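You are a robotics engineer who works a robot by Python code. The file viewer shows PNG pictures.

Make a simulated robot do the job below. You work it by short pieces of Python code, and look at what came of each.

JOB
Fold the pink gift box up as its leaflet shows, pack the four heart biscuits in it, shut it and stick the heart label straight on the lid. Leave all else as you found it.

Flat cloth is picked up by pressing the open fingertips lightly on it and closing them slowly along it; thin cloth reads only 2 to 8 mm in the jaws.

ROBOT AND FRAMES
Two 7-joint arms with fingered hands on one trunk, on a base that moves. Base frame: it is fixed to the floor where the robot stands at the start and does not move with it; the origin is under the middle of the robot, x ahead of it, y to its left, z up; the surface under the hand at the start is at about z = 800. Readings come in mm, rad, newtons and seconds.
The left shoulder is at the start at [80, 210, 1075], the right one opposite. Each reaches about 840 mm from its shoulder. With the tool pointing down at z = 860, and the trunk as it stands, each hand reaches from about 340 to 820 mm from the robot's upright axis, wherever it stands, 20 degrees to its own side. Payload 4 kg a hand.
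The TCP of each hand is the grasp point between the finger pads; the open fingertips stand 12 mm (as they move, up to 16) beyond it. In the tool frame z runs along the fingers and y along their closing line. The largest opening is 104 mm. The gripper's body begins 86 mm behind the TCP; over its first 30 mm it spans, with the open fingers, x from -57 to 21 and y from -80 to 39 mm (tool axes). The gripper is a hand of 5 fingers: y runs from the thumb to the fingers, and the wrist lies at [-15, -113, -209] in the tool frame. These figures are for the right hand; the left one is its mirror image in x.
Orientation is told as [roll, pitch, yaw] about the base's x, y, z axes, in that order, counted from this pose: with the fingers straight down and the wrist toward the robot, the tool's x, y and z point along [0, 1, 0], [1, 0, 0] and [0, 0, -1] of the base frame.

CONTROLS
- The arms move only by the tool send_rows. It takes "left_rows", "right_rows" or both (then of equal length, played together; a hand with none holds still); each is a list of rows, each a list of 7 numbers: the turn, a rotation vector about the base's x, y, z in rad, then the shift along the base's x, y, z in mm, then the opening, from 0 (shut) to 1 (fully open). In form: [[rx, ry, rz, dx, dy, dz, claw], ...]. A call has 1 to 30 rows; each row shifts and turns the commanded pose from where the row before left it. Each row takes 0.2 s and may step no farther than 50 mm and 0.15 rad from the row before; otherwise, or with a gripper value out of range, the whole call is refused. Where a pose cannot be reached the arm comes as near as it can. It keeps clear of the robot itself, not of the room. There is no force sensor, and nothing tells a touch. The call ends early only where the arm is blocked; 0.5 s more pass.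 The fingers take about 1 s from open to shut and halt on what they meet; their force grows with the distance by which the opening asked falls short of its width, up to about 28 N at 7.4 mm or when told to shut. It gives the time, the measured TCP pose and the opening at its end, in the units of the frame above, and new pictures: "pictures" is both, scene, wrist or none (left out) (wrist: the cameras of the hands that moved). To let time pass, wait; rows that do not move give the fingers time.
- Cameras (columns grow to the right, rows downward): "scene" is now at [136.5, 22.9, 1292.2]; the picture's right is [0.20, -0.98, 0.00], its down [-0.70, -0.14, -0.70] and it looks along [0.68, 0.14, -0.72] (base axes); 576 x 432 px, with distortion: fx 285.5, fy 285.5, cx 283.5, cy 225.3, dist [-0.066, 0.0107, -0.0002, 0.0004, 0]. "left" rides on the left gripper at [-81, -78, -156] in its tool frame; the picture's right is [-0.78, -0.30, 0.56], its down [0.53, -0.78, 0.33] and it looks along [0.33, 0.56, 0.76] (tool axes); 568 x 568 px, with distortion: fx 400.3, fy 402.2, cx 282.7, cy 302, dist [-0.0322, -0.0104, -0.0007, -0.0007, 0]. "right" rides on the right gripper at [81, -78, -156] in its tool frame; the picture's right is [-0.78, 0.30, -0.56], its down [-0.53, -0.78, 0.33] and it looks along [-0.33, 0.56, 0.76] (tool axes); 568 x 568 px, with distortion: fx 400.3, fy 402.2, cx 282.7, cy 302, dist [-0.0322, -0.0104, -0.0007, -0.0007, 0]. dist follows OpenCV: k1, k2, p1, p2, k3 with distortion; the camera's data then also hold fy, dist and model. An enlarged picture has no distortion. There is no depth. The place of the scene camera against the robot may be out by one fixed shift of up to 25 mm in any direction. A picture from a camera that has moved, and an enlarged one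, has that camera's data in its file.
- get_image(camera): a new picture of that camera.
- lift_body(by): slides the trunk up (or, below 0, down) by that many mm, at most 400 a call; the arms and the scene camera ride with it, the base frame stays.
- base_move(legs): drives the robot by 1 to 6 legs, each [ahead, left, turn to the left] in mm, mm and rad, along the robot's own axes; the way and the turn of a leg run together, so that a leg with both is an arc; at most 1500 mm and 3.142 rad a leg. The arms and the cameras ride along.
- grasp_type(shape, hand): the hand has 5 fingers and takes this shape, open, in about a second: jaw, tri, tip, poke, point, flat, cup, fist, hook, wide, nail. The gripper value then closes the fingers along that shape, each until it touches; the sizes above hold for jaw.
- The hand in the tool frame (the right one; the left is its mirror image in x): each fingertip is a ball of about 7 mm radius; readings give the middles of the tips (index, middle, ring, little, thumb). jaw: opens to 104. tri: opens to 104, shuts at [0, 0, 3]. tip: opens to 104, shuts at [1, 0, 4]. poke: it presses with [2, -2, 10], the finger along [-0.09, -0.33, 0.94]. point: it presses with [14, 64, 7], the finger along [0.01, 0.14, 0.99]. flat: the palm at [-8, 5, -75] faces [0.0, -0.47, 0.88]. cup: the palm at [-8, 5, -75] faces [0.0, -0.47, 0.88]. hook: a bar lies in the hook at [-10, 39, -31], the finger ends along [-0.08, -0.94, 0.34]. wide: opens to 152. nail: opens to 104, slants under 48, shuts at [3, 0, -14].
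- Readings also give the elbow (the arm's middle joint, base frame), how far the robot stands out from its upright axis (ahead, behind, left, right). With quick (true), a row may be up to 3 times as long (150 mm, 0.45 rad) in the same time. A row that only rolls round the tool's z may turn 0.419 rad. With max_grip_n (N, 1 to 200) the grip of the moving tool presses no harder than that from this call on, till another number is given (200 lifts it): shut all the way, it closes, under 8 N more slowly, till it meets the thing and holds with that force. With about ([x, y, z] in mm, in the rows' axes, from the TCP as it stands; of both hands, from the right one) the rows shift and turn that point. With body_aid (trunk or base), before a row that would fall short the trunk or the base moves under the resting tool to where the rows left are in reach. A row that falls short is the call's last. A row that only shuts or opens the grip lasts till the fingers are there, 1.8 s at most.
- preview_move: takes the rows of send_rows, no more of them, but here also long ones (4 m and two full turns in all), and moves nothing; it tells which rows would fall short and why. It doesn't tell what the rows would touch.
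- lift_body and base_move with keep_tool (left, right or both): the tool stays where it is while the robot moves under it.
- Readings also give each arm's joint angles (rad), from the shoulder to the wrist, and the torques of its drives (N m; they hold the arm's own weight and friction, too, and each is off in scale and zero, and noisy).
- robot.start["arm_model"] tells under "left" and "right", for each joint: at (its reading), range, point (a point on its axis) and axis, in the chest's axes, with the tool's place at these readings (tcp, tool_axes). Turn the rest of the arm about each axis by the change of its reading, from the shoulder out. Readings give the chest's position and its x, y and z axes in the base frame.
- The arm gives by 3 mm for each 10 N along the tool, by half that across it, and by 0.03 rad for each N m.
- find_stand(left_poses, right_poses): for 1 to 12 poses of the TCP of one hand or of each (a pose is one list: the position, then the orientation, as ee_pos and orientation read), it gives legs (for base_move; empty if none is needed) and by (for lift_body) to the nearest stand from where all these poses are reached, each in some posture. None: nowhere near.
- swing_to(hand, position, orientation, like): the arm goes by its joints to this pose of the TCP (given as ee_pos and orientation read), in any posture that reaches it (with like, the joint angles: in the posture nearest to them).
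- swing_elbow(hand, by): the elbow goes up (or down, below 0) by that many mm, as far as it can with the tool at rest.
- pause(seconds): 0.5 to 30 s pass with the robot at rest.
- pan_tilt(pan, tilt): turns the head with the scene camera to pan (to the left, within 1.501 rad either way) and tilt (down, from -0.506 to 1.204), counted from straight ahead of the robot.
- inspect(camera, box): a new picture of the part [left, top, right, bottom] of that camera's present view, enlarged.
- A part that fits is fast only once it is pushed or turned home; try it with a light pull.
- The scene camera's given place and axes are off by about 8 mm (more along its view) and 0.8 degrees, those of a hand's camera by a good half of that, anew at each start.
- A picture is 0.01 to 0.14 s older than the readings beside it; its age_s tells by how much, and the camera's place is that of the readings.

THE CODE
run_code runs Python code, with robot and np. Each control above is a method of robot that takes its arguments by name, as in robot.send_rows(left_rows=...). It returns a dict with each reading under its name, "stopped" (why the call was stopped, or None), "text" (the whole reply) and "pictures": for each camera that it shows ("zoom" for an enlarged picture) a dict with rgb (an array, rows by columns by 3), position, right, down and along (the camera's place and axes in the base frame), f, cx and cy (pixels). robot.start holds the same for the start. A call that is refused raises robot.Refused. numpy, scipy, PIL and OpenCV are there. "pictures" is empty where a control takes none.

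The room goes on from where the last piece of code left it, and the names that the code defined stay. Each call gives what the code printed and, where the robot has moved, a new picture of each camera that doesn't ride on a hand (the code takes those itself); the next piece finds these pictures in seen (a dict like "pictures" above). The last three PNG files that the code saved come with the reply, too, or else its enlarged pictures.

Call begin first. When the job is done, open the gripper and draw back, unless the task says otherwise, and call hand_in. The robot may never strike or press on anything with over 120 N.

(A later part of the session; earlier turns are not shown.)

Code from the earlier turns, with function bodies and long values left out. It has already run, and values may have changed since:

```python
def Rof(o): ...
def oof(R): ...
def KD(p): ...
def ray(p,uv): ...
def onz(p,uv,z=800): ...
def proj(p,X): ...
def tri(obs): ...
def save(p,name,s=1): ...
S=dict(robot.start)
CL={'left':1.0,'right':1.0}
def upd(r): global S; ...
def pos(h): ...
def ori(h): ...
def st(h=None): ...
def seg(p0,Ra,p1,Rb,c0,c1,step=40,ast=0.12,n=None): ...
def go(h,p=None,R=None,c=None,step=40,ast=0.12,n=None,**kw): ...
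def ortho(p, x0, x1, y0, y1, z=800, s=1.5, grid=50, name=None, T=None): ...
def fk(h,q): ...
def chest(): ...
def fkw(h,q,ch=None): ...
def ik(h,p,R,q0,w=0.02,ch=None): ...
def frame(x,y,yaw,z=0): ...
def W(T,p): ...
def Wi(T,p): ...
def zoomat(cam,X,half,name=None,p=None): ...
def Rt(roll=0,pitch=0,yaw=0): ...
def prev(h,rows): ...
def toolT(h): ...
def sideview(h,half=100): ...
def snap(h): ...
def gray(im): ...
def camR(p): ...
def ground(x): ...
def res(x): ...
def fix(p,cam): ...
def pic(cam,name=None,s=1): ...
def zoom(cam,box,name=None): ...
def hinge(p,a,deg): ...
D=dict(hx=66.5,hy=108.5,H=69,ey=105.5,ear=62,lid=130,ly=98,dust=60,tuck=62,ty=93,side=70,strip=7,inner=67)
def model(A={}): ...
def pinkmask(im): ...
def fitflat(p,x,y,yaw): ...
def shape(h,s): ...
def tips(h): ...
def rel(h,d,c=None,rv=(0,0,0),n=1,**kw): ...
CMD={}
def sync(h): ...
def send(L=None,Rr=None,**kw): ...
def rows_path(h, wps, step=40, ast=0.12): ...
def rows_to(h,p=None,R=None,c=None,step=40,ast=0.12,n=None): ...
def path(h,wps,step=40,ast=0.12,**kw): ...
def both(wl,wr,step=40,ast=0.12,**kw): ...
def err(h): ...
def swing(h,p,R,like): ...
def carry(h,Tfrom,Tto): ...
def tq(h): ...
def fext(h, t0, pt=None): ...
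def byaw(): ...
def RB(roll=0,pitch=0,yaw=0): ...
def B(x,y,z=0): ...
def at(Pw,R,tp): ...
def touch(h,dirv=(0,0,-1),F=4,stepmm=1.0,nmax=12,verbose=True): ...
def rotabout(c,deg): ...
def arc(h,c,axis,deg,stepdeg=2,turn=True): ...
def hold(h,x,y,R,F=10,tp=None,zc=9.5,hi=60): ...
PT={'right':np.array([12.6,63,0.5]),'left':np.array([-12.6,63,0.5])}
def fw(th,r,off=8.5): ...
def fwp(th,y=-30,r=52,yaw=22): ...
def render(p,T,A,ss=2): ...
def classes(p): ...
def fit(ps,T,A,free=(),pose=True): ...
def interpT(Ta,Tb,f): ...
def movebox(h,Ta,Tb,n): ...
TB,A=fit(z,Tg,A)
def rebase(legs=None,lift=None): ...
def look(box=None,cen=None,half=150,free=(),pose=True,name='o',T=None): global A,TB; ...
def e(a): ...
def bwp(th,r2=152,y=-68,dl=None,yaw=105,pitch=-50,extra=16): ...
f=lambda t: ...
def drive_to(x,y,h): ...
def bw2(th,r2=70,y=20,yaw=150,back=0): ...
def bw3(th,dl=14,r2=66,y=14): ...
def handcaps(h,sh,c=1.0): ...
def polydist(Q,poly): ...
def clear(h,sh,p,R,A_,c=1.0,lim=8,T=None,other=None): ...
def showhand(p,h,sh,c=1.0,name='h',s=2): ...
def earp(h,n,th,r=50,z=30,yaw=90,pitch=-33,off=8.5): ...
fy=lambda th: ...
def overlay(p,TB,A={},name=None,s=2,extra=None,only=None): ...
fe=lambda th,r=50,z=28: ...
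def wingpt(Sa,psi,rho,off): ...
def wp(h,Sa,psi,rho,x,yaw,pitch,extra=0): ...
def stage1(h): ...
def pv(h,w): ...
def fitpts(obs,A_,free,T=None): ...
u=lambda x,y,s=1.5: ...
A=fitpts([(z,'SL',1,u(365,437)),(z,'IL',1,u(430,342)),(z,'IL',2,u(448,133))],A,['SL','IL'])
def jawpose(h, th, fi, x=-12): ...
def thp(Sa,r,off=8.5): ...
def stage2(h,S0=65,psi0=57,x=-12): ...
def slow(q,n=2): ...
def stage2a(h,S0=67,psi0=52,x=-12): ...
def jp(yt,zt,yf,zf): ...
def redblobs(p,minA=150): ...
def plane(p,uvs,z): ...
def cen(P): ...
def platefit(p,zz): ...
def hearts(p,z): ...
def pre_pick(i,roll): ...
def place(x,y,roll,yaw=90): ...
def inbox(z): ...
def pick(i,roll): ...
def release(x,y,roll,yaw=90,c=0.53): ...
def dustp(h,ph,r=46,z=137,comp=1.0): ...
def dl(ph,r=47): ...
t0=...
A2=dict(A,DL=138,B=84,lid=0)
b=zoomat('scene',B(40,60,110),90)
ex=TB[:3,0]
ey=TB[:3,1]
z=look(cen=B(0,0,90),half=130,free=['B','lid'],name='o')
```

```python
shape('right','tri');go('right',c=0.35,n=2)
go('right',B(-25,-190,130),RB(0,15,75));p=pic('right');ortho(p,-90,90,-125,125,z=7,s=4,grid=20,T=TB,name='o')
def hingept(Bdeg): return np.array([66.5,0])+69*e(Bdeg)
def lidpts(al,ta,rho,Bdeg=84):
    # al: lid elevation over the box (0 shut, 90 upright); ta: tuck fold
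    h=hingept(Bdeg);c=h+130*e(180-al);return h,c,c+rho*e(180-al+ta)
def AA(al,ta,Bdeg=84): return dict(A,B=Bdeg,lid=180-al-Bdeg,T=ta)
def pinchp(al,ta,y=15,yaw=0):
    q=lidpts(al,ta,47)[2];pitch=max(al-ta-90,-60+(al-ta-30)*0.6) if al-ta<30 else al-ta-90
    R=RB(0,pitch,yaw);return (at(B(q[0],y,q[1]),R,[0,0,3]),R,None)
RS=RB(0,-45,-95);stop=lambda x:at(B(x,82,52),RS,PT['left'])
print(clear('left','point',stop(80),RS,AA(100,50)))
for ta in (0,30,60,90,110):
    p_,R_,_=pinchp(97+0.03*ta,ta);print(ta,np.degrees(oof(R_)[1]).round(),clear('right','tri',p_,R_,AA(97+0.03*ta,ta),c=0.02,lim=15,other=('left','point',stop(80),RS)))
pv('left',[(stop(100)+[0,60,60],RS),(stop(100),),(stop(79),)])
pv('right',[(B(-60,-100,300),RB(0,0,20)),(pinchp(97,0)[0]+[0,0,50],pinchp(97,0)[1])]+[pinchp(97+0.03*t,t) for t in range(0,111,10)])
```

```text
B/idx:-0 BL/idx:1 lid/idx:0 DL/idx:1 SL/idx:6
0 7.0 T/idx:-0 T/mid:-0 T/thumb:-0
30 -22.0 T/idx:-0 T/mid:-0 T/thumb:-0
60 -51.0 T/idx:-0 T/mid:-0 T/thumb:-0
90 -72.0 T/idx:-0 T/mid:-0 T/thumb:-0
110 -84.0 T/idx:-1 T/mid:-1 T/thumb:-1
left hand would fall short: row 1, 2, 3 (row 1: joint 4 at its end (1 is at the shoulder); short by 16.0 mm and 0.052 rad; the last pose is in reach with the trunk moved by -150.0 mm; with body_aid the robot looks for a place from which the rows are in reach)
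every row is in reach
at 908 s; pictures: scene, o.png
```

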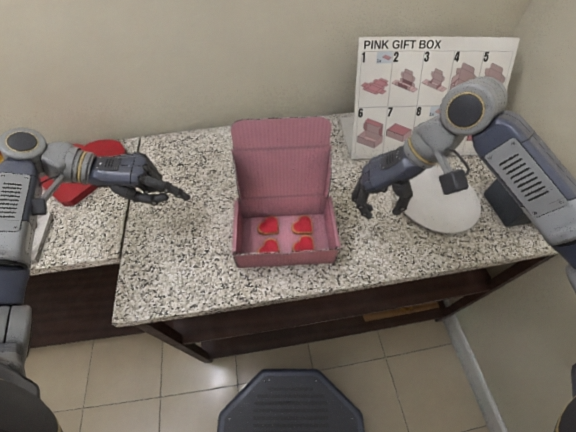

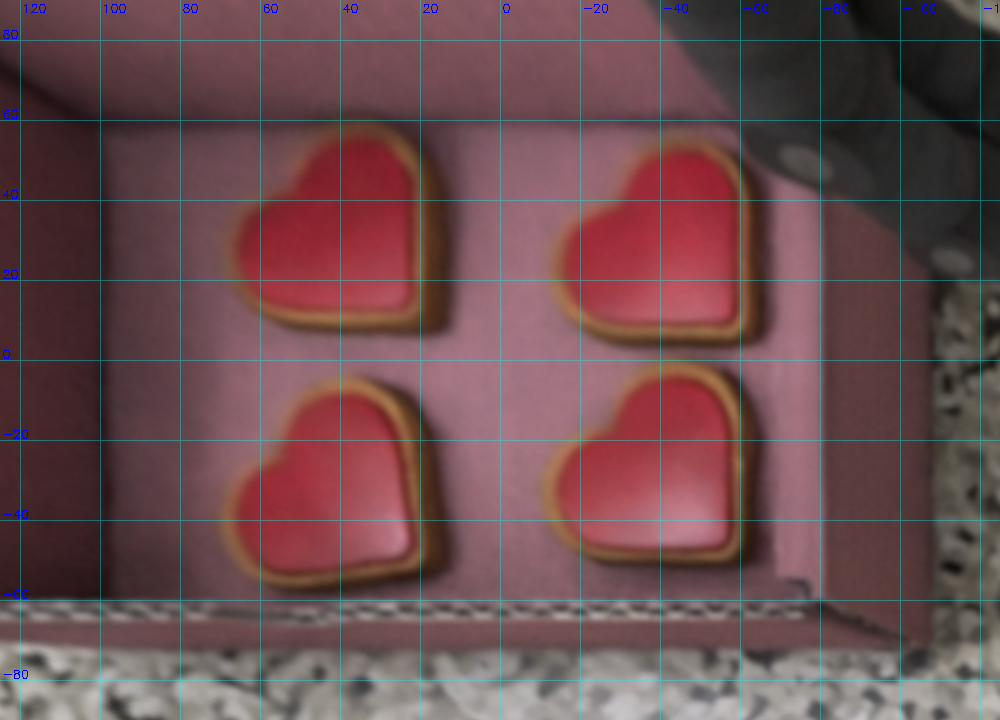

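```python
go('right',B(-120,-220,230),RB(0,0,40));go('left',B(0,290,190))
rebase([[0,0,-0.17]],lift=-40);r=upd(robot.pan_tilt(pan=0.15,tilt=0.95))
z=look(cen=B(0,0,90),half=150,free=['B','lid'],name='o')
RS=RB(0,-45,-95);ex=TB[:3,0];ey=TB[:3,1]
w=[(stop(98)+ey*60+[0,0,50],RS),(stop(96),),(stop(80),)]
pv('left',w)
pv('right',[(B(-60,-100,300),RB(0,0,20)),(pinchp(97,0)[0]+[0,0,50],pinchp(97,0)[1])]+[pinchp(97+0.03*t,t) for t in range(0,111,10)])
```

```text
[65.3, 449.5, -0.225] [73.4, 451.5, 1147.3]
pose [543.  436.7] -0.3 {'B': 83.5, 'lid': -1.0} 2674
every row is in reach
every row is in reach
at 914 s; pictures: scene, o.png
```

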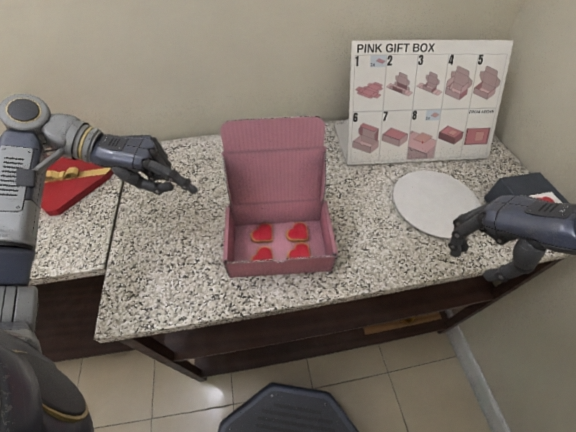

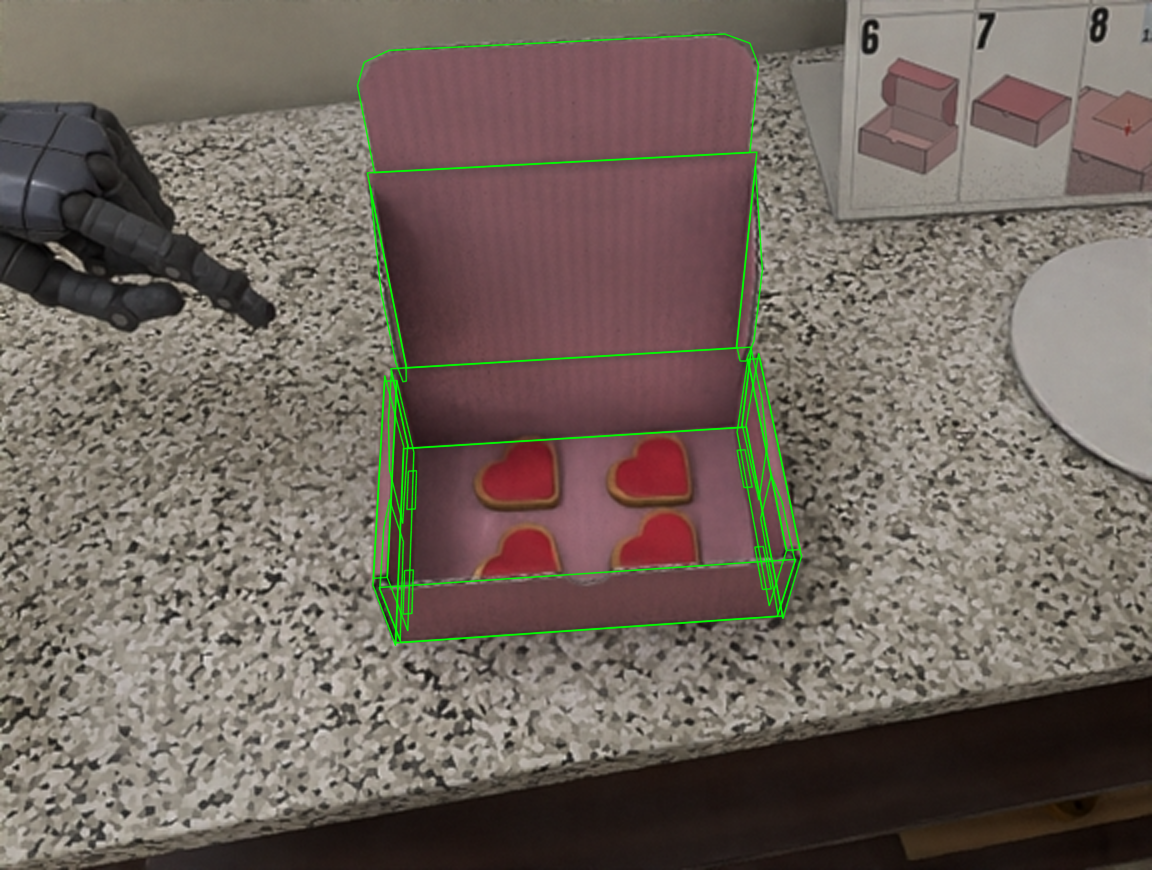

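```python
import inspect as _i
print(RS, w, ex, ey)
print(A, TB)
p=pic('scene','s.png',2)
```

```text
[[ 1.  -0.1 -0.1]
 [-0.1 -0.7 -0.7]
 [ 0.   0.7 -0.7]] [(array([658.4, 621.8, 860.3]), array([[ 1. , -0.1, -0.1],
       [-0.1, -0.7, -0.7],
       [ 0. ,  0.7, -0.7]])), (array([656.1, 561.8, 810.3]),), (array([640.1, 561.9, 810.3]),)] [ 1. -0. -0.] [0. 1. 0.]
{'F': 88, 'B': np.float64(83.50439356773502), 'lid': np.float64(-0.9943401989837166), 'BR': 90, 'FR': 90, 'BL': 90, 'FL': 90, 'SL': 90, 'IL': 180, 'SR': 90, 'IR': 180, 'DR': 95, 'DL': 96} [[  1.    0.    0.  543. ]
 [ -0.    1.   -0.  436.7]
 [ -0.    0.    1.  802.5]
 [  0.    0.    0.    1. ]]
at 914 s; pictures: s.png.png
```

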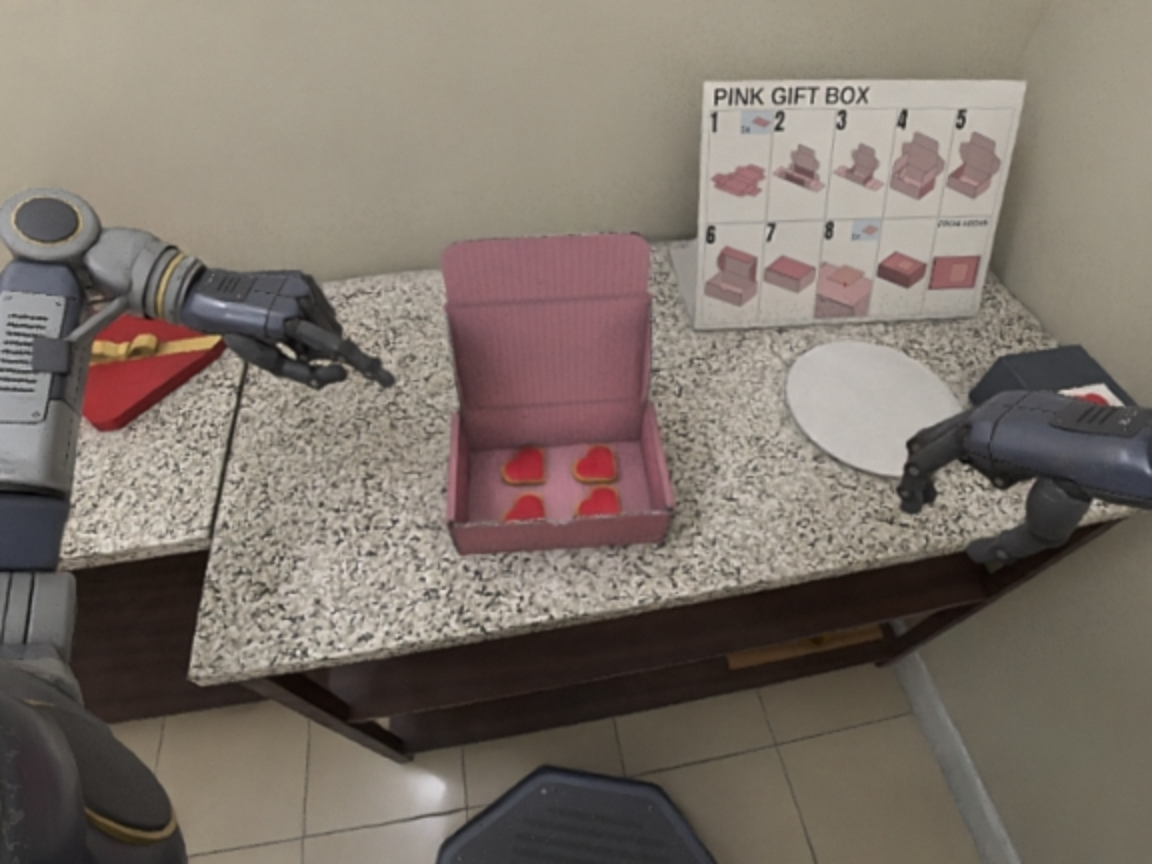

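```python
print(pos('left'),pos('right'),CL)
print(pv('left',w))
for q in w: print(clear('left','point',q[0],RS,A,1.0,15))
r=path('left',w)
print(r['stopped'],err('left'))
z=look(cen=B(30,0,120),half=200,free=['lid','T'],pose=True)
print(TB[:3,3],np.degrees(np.arctan2(TB[1,0],TB[0,0])),A)
```

```text
[583.4 643.2 953. ] [378.1 165.1 991.6] {'left': 1.0, 'right': 0.35}
every row is in reach
True

B/idx:15
B/idx:-1 B/thumb:12 BL/idx:0 BL/thumb:12 lid/idx:-0 DL/idx:1 SL/idx:6 SL/thumb:11 sL/idx:9 IL/idx:9
None (array([-2.3,  2.1, -1.5]), array([ 0.1, -0. ,  0. ]))
pose [543.2 436.9] -0.01 {'lid': -2.0, 'T': 4.0} 3071
[543.2 436.9 802.5] -0.010163168207879353 {'F': 88, 'B': np.float64(83.50439356773502), 'lid': np.float64(-2.0072512035251355), 'BR': 90, 'FR': 90, 'BL': 90, 'FL': 90, 'SL': 90, 'IL': 180, 'SR': 90, 'IR': 180, 'DR': 95, 'DL': 96, 'T': np.float64(4.020130882816002)}
at 916 s; pictures: scene, o.png
```

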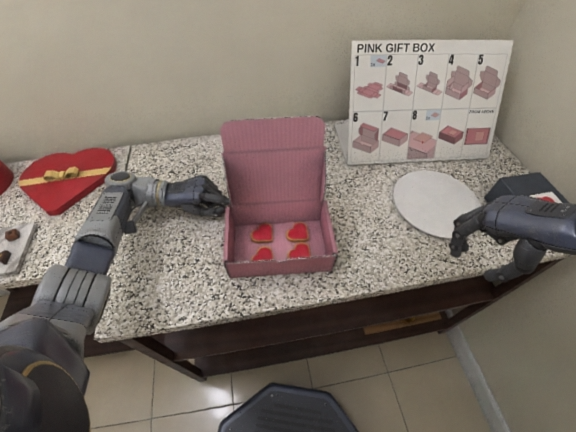

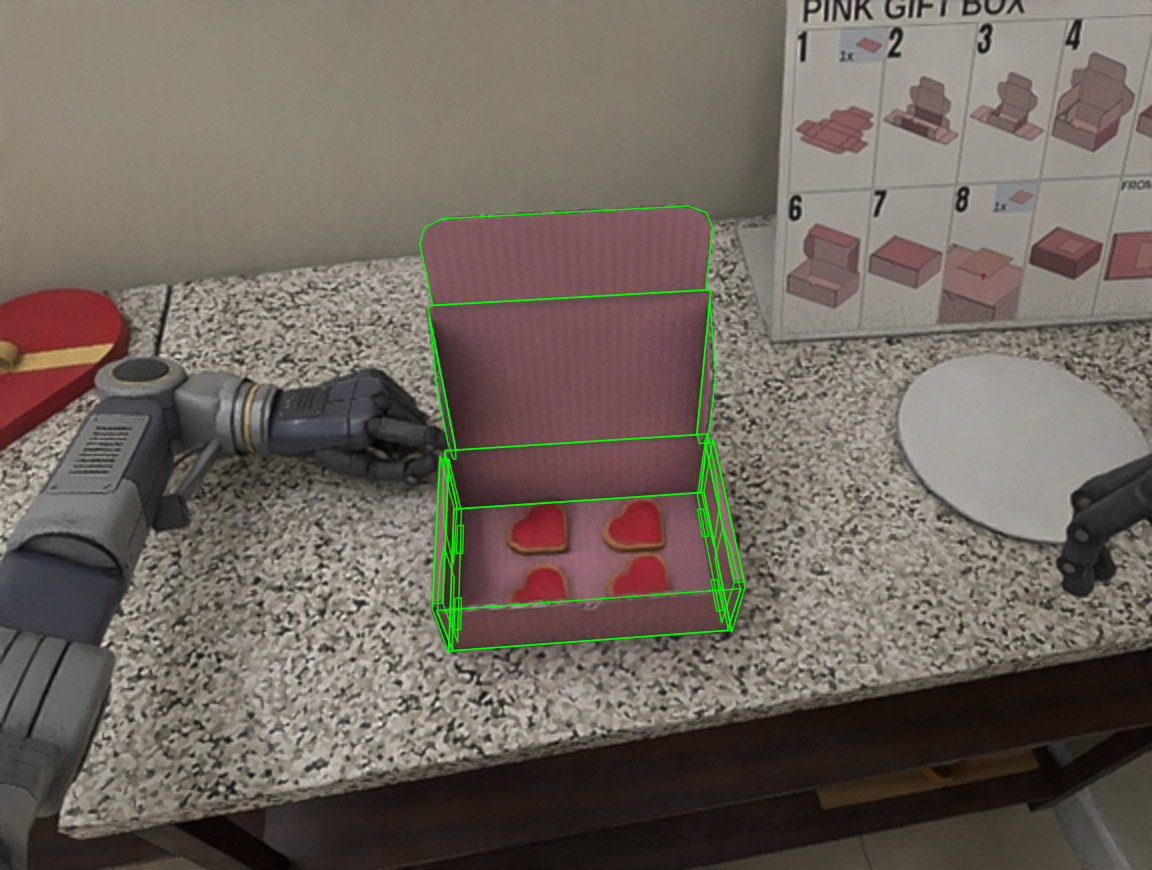

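```python
print(err('left'))
p0,R0,_=pinchp(98,2)
wr=[(B(-60,-100,300),RB(0,0,20),0.35),(p0+[0,0,50],R0,0.35)]
print(pv('right',wr+[(p0,R0)]))
r=path('right',wr);print(r['stopped'],err('right'))
z=zoomat('scene',B(80,0,240),120,'z1')
pic('right','r',1)
```

```text
(array([-2.3,  2.1, -1.5]), array([ 0.1, -0. ,  0. ]))
every row is in reach
True
None (array([-2.6,  1. ,  2. ]), array([0.1, 5.8, 0.1]))
at 918 s; pictures: scene, z1.png, r.png
```

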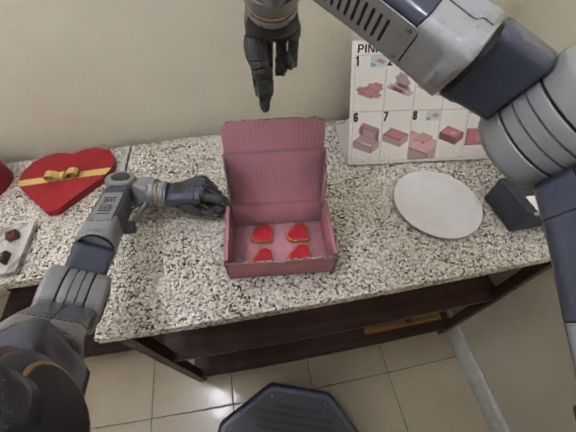

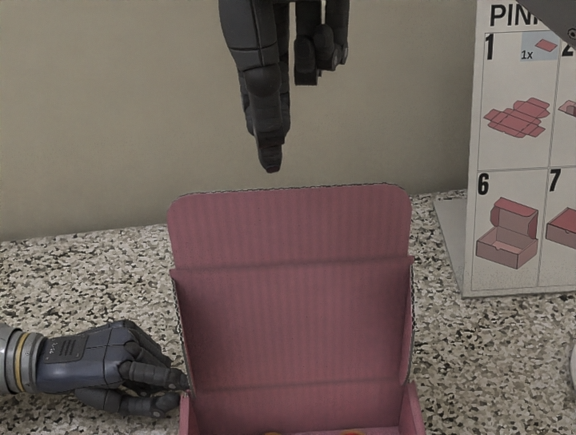

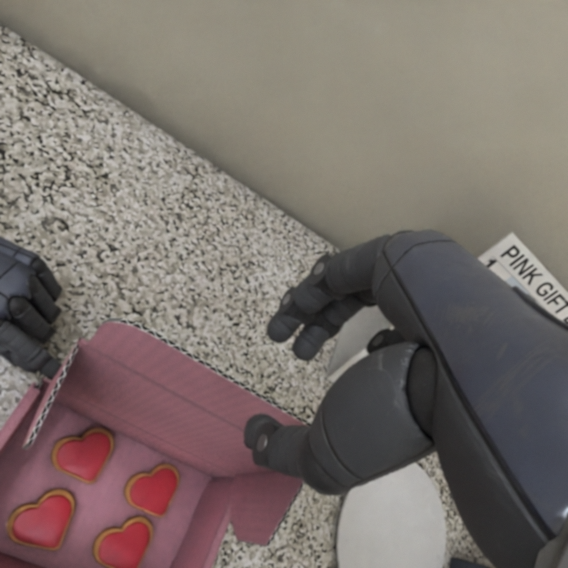

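```python
am=robot.start['arm_model']
print(oof(R0),oof(CMD['right'][1]),CMD['right'][0],p0+[0,0,50])
print(am['right'].keys() if isinstance(am['right'],dict) else type(am['right']))
print({k:(v if k=='range' else None) for k,v in am['right'].items()})
print({k:(v if k=='range' else None) for k,v in am['left'].items()})
```

```text
[0. 0. 0.] [ 0.  0. -0.] [ 640.3  451.8 1099.6] [ 640.3  451.8 1099.6]
dict_keys(['at', 'range', 'point', 'axis', 'slides', 'tcp', 'tool_axes'])
{'at': None, 'range': [[-1.8675, 1.8675], [-1.15192, 2.16421], [-2.56563, 2.56563], [0.03491, 2.56563], [-2.86234, 2.86234], [-2.00713, 2.00713], [-3.00197, 3.00197]], 'point': None, 'axis': None, 'slides': None, 'tcp': None, 'tool_axes': None}
{'at': None, 'range': [[-1.8675, 1.8675], [-1.15192, 2.16421], [-2.56563, 2.56563], [0.03491, 2.56563], [-2.86234, 2.86234], [-2.00713, 2.00713], [-3.00197, 3.00197]], 'point': None, 'axis': None, 'slides': None, 'tcp': None, 'tool_axes': None}
at 918 s; pictures: none, as the robot has not moved
```

```python
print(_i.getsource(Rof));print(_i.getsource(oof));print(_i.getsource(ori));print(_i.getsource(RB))
R0=np.array([[0,1,0],[1,0,0],[0,0,-1]],float).T
print(R0, err('right'), err('left'))
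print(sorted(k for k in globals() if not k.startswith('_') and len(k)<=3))
```

```text
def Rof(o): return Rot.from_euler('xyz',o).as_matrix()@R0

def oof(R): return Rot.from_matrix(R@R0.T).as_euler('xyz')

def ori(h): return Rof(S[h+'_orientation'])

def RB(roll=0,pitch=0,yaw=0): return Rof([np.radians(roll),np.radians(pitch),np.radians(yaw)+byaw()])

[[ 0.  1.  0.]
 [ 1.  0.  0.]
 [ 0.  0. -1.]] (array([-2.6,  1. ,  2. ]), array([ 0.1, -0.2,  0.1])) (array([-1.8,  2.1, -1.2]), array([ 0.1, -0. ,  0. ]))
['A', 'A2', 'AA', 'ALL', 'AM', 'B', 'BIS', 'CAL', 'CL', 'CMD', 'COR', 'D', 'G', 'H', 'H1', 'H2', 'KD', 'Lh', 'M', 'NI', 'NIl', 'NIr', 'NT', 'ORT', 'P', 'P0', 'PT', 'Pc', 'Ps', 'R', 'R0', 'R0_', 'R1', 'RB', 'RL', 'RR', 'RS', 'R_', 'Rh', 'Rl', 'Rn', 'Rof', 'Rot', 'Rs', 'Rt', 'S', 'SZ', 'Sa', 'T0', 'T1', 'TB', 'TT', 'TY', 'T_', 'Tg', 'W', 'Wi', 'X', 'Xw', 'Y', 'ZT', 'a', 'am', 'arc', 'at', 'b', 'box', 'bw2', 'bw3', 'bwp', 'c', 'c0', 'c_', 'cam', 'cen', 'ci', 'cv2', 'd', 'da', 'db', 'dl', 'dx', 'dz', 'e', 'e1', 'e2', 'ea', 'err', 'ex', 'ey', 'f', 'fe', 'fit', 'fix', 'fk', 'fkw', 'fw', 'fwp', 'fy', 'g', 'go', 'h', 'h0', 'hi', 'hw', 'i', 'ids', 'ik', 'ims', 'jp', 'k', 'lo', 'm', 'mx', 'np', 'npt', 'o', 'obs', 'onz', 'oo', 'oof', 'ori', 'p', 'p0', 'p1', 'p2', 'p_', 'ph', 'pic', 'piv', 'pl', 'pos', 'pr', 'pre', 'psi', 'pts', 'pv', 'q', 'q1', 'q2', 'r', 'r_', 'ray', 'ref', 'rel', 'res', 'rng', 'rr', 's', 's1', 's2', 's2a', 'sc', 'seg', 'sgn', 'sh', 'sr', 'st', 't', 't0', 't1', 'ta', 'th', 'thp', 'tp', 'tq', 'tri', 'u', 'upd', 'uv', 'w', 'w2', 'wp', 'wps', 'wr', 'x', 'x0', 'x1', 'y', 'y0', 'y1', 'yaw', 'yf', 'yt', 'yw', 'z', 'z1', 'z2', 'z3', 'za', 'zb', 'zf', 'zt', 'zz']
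at 918 s; pictures: none, as the robot has not moved
```

```python
pp,Rp,_=pinchp(98,2)
print(clear('right','tri',pp,Rp,A,0.35,15))
r=go('right',pp,Rp,0.35,step=20);print(r['stopped'],err('right'))
z=zoomat('scene',B(80,0,240),120,'z1')
pic('right','r',1)
```

```text
None (array([-1.3,  0.3,  1.4]), array([ 0.1, -0.2,  0.1]))
at 920 s; pictures: scene, z1.png, r.png
```

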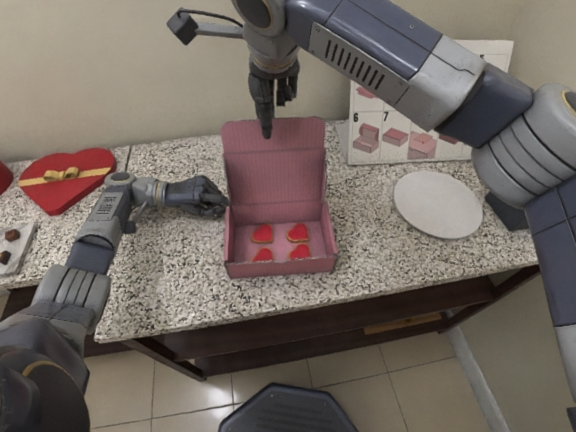

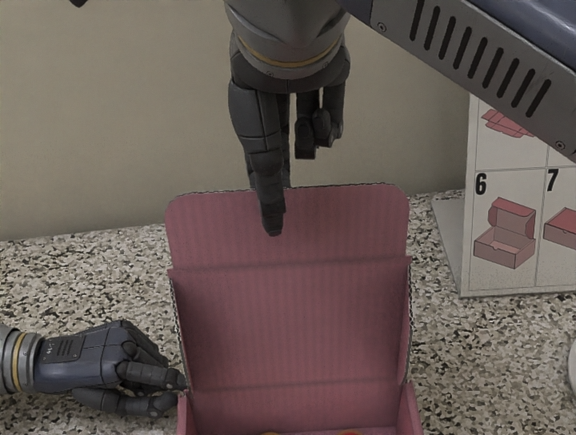

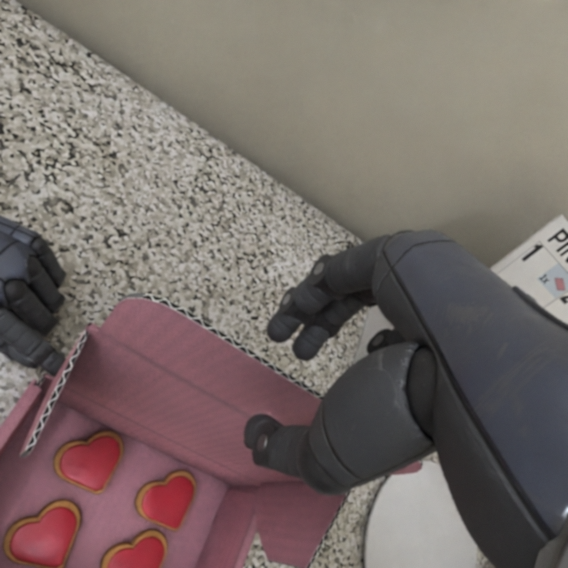

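```python
r=go('right',c=0.0,n=3,max_grip_n=20);r=go('right',c=0.0,n=2)
print(S['right_finger_gap'],tips('right') if 0 else S['right_fingertips'])
wps=[pinchp(98+0.02*t,t) for t in range(8,45,6)]
print(pv('right',wps))
r=path('right',wps);print(r['stopped'],err('right'),S['right_finger_gap'])
A['T']=44
z=look(cen=B(30,0,140),half=180,free=['lid','T'],pose=True)
pic('right','r',1)
```

```text
0.0 [[10.5, 5.4, 5.0], [-5.8, 6.2, 3.4], [-25.5, -6.1, -64.5], [-37.3, -7.1, -69.0], [0.3, -7.1, 3.6]]
every row is in reach
True
None (array([-1.4,  2.4,  9.2]), array([ 0.2, -0.9,  0.1])) 0.0
pose [544.  437.2] 0.16 {'lid': -4.3, 'T': 36.9} 6091
at 925 s; pictures: scene, o.png, r.png
```

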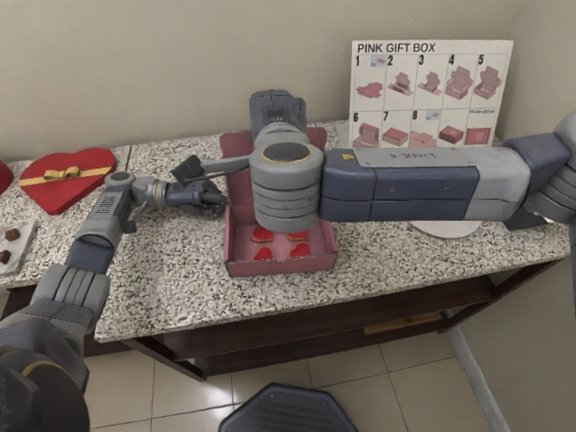

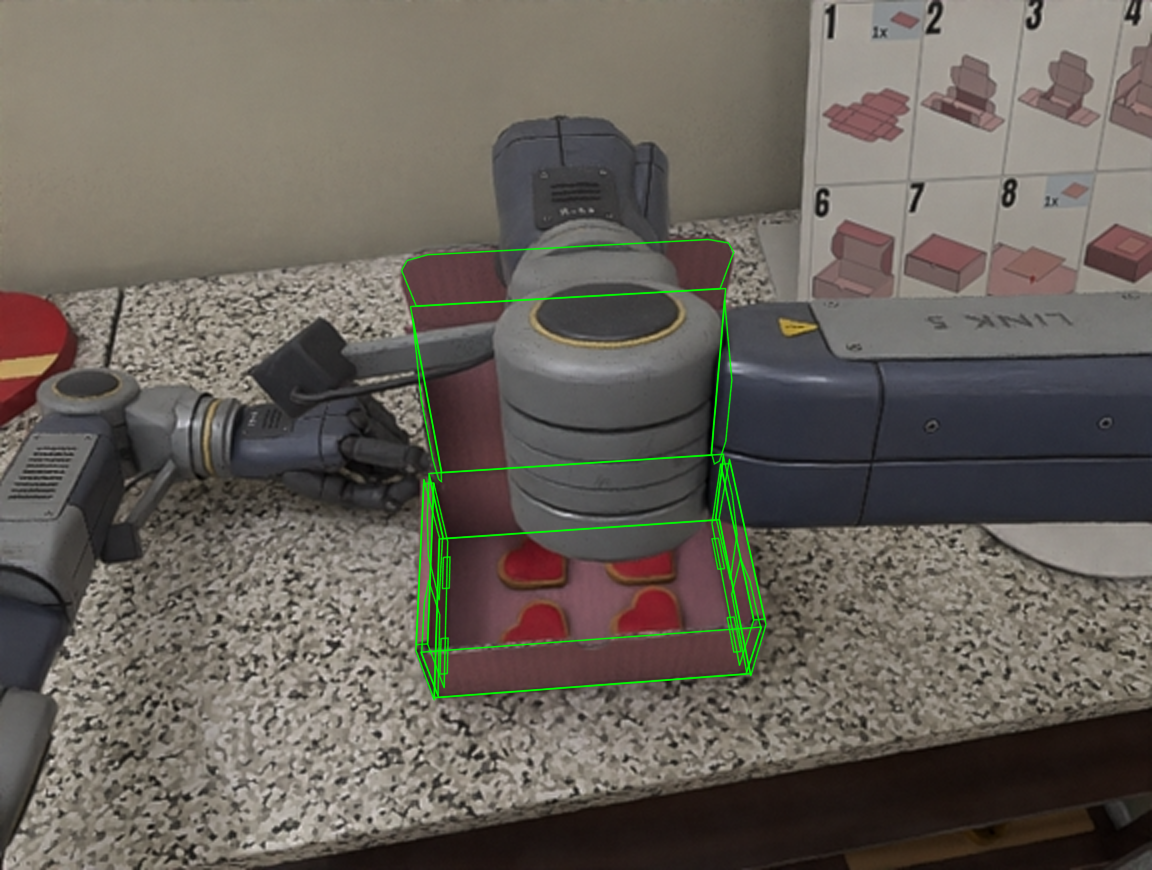

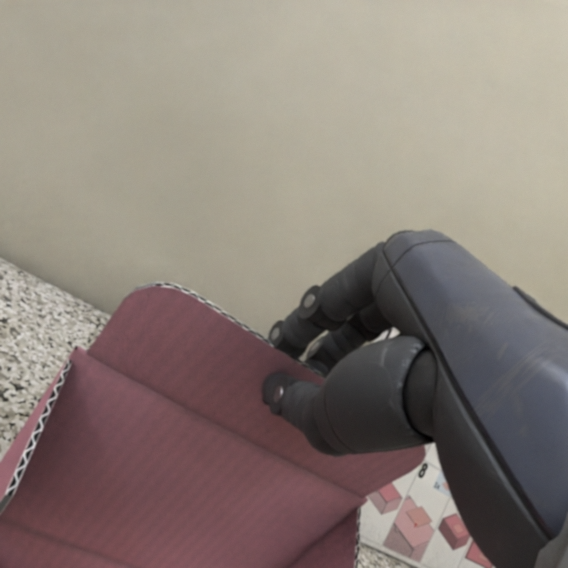

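```python
r=upd(robot.pause(seconds=0.5)) if 1 else None
print(err('right'),err('left'),S['right_joint angles'],S['right_joint torques'],S['right_elbow'],S['chest position'])
```

```text
(array([-1.3, -0.2,  7.6]), array([ 0.2, -0.7, -0.1])) (array([ 0.5,  1. , -2.4]), array([-0.1,  0.1, -0.1])) [0.017, 1.613, -1.59, 1.74, 0.335, -1.489, 1.578] [0.18, 4.51, 0.95, 0.47, 0.9, -0.07, -0.09] [388.6, 134.5, 1161.8] [72.4, 450.1, 1146.7]
at 926 s; pictures: scene
```

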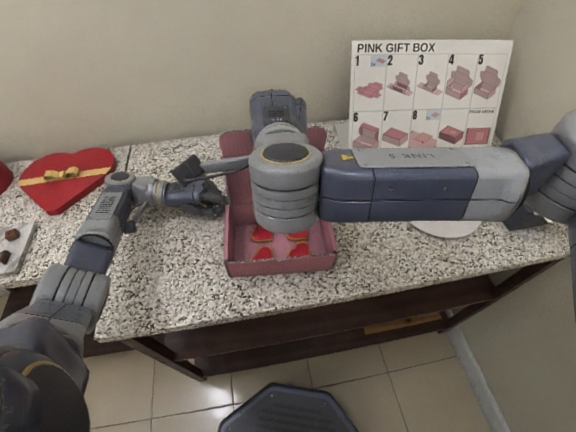

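```python
def pq(al,ta,dz=0,**k):
    q=pinchp(al,ta,**k);return (q[0]+[0,0,dz],q[1],None)
for t in (50,56,62,68):
    r=path('right',[pq(98+0.02*t,t,2)]);r=upd(robot.pause(seconds=0.5))
    print(t,err('right'),S['right_joint torques'],S['right_fingertips'][0],S['right_fingertips'][4])
    if err('right')[0][2]>12: break
A['T']=62
zr=pic('right',None)
TBx,Ax=fit(zr,TB,A,['lid','T'],False);print(Ax['lid'],Ax['T'])
overlay(zr,TB,Ax,'r',1.5)
zl=pic('left','l',1.5)
```

```text
50 (array([-2.9,  0.3,  7.3]), array([ 0.2, -0.8,  0.1])) [-0.06, 4.83, 1.12, 0.38, 0.96, 0.3, -0.13] [7.6, 7.8, 4.7] [-0.6, -4.2, 2.1]
56 (array([-2.4,  0.4,  8.2]), array([ 0.4, -0.5,  0.1])) [0.1, 3.98, 0.58, 0.73, 1.4, 0.5, -0.16] [7.6, 7.8, 4.7] [-0.6, -4.2, 2.1]
62 (array([-1.8,  1.5,  5.5]), array([ 0.6, -0.8,  0.2])) [-0.18, 4.98, 1.57, 0.55, 0.73, 0.28, -0.16] [7.3, 7.4, 4.1] [-0.5, -4.9, 2.0]
68 (array([-2.6,  1.2,  3.3]), array([ 0.2, -0.3,  0.1])) [0.46, 6.21, 2.25, 0.9, 0.29, 0.14, -0.1] [4.5, 6.1, 4.0] [0.2, -6.1, 1.5]
pose [544.  437.2] 0.16 {'lid': -4.3, 'T': 62.0} 105838
-4.275580082767259 62.0
at 930 s; pictures: scene, r.png, l.png
```

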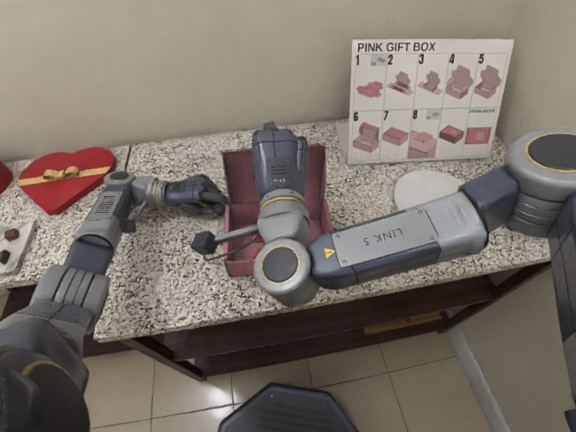

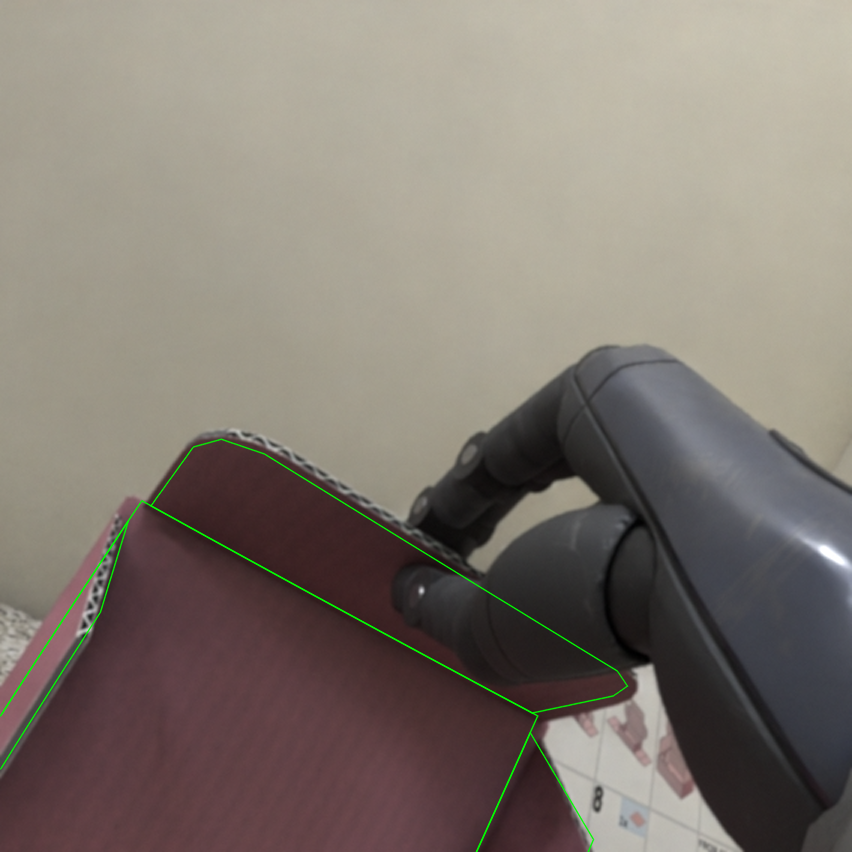

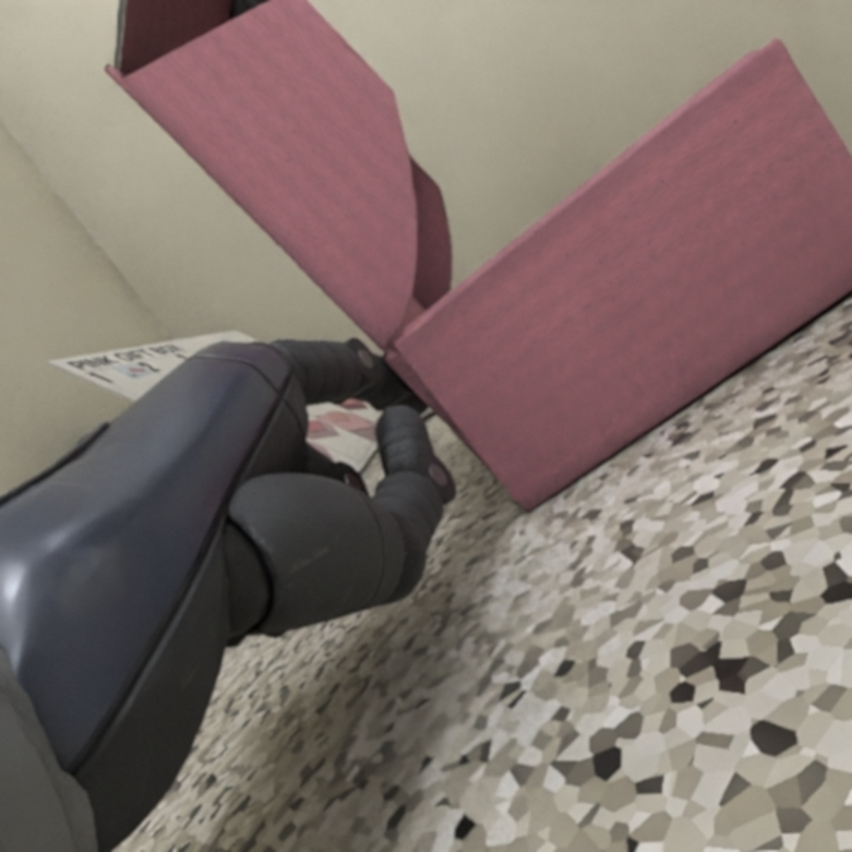

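```python
for t in (76,84,92,100):
    q=pq(98+0.02*t,t,1)
    print(clear('right','tri',q[0],q[1],AA(98+0.02*t,t),0.0,8))
    r=path('right',[q]);r=upd(robot.pause(seconds=0.5))
    print(t,r['stopped'],err('right'),S['right_joint torques'],S['right_fingertips'][0],S['right_fingertips'][4])
    if err('right')[0][2]>12: break
zr=pic('right',None)
overlay(zr,TB,AA(100,97),'r',1.5)
zl=pic('left',None);overlay(zl,TB,AA(100,97),'l',1.5)
```

```text
T/idx:-0 T/mid:-0 T/thumb:-2
76 None (array([-2.1,  2. ,  2.8]), array([ 0.4, -0.5,  0.2])) [0.5, 6.19, 2.27, 1.02, 0.22, 0.09, -0.1] [4.5, 6.1, 4.0] [-1.2, -5.1, 2.0]
T/idx:-0 T/mid:-0 T/thumb:-2
84 None (array([-2.3,  2.1,  4.1]), array([ 0.5, -0.3,  0.1])) [0.44, 6.48, 2.52, 1.17, 0.07, 0.0, -0.06] [5.4, 5.3, 3.5] [-1.4, -6.8, 2.7]
T/idx:-1 T/mid:-1 T/thumb:-2
92 None (array([-3.2,  2.2,  3.4]), array([ 0.2, -0.5,  0.4])) [0.5, 6.59, 2.59, 1.15, 0.06, -0.01, -0.07] [5.4, 5.3, 3.5] [-1.4, -6.8, 2.7]
T/idx:-1 T/mid:-1 T/thumb:-2
100 None (array([-2.2,  1.6,  2.7]), array([ 0.3, -0.2,  0.7])) [0.28, 6.67, 2.54, 1.62, -0.02, 0.11, -0.03] [5.4, 5.3, 3.5] [-1.4, -6.8, 2.7]
at 935 s; pictures: scene, r.png, l.png
```

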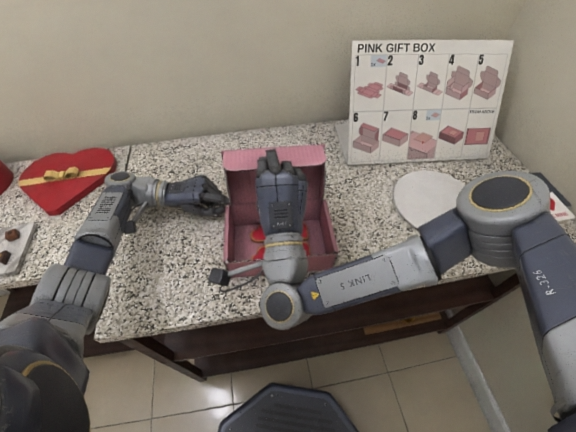

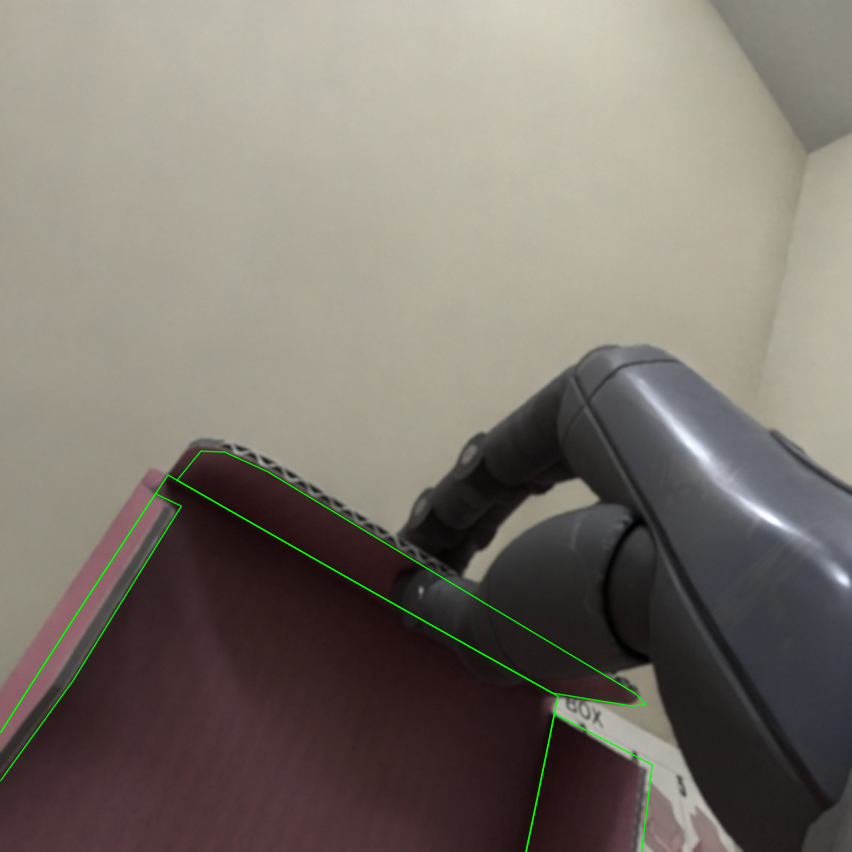

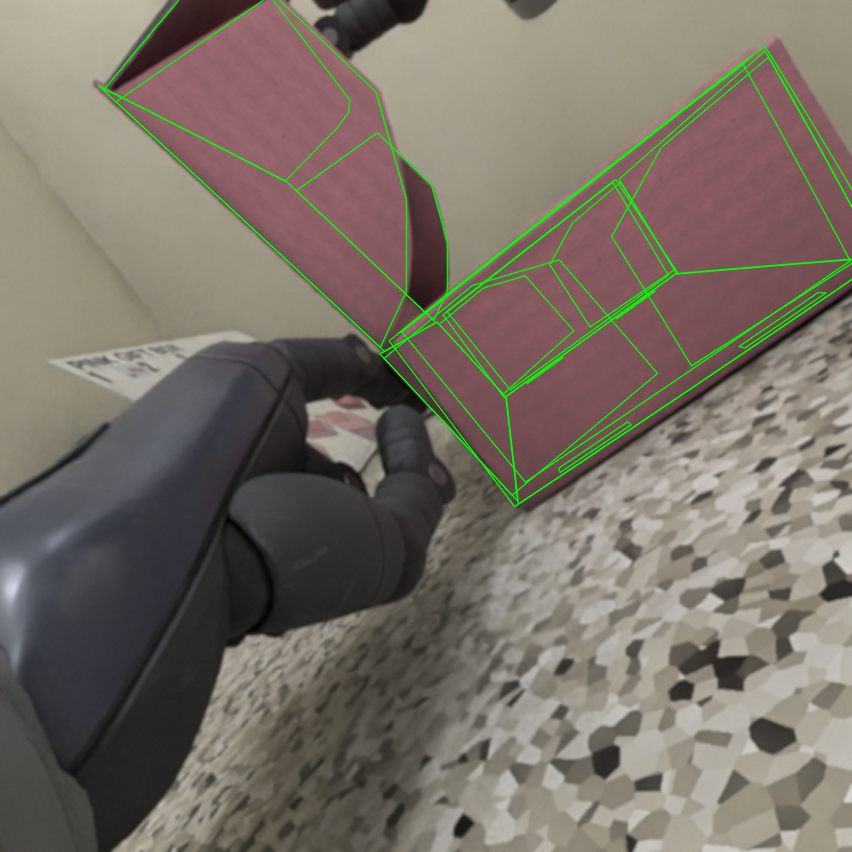

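```python
print(D)
z=zoom('left',[40,0,280,180],'z1')
z=zoom('right',[60,270,220,430],'z2')
z=zoom('right',[330,400,490,560],'z3')
```

```text
{'hx': 66.5, 'hy': 108.5, 'H': 69, 'ey': 105.5, 'ear': 62, 'lid': 130, 'ly': 96.5, 'dust': 60, 'tuck': 62, 'ty': 93, 'side': 70, 'strip': 7, 'inner': 67}
at 935 s; pictures: z1.png, z2.png, z3.png
```

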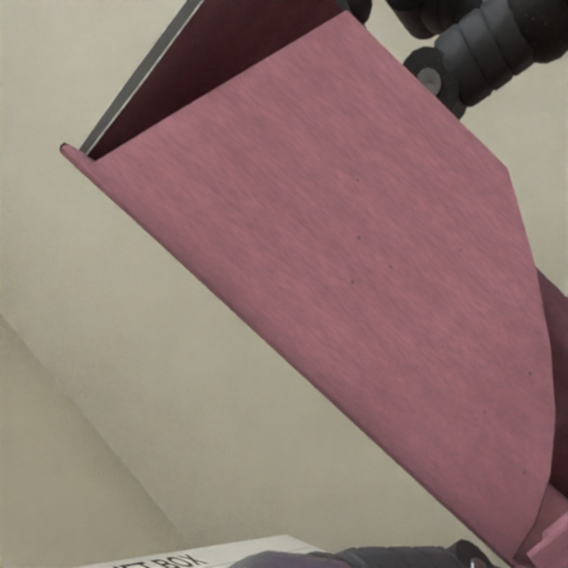

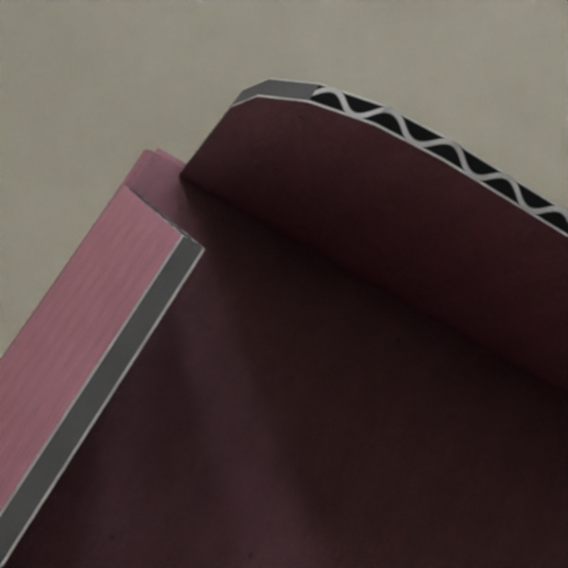

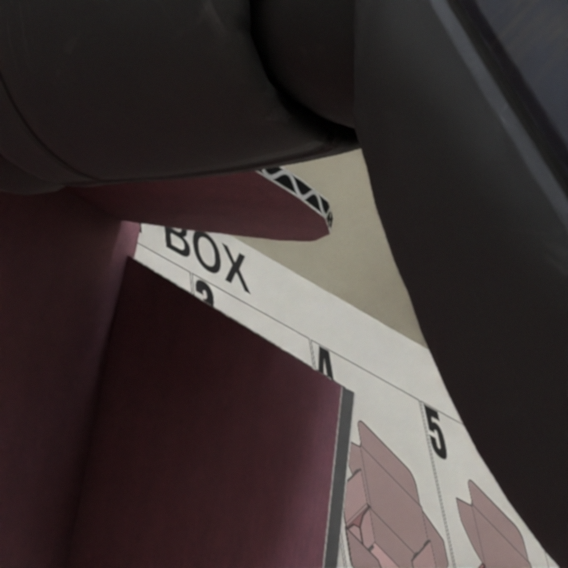

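```python
r=path('right',[pq(100,108,1)]);upd(robot.pause(seconds=0.7));print(err('right'))
r=path('right',[pq(98+0.02*t,t,2) for t in (100,92,84,76)]);print(err('right'))
r=go('right',c=0.35,n=4);
Rp=CMD['right'][1];pp=CMD['right'][0]
r=go('right',pp-Rp[:,2]*60,step=20);print(r['stopped'])
r=go('right',B(-110,-170,290),RB(0,-30,25));print(r['stopped'],err('right'))
A['T']=65;A['lid']=-2
z=look(cen=B(30,0,120),half=180,free=['lid','T','DL','DR'],pose=True)
```

```text
(array([-2.8,  1.7,  2.4]), array([ 0.4, -0.2,  0.6]))
(array([ 0.6, -1.1,  0.1]), array([ 0.2, -0.2,  0.1]))
None
None (array([-1.2,  0.2, -1.6]), array([ 0.2, -0.3, -0.3]))
pose [549.4 432.6] 3.62 {'lid': -0.9, 'T': 66.9, 'DL': 97.0, 'DR': 97.7} 2422
at 951 s; pictures: scene, o.png
```

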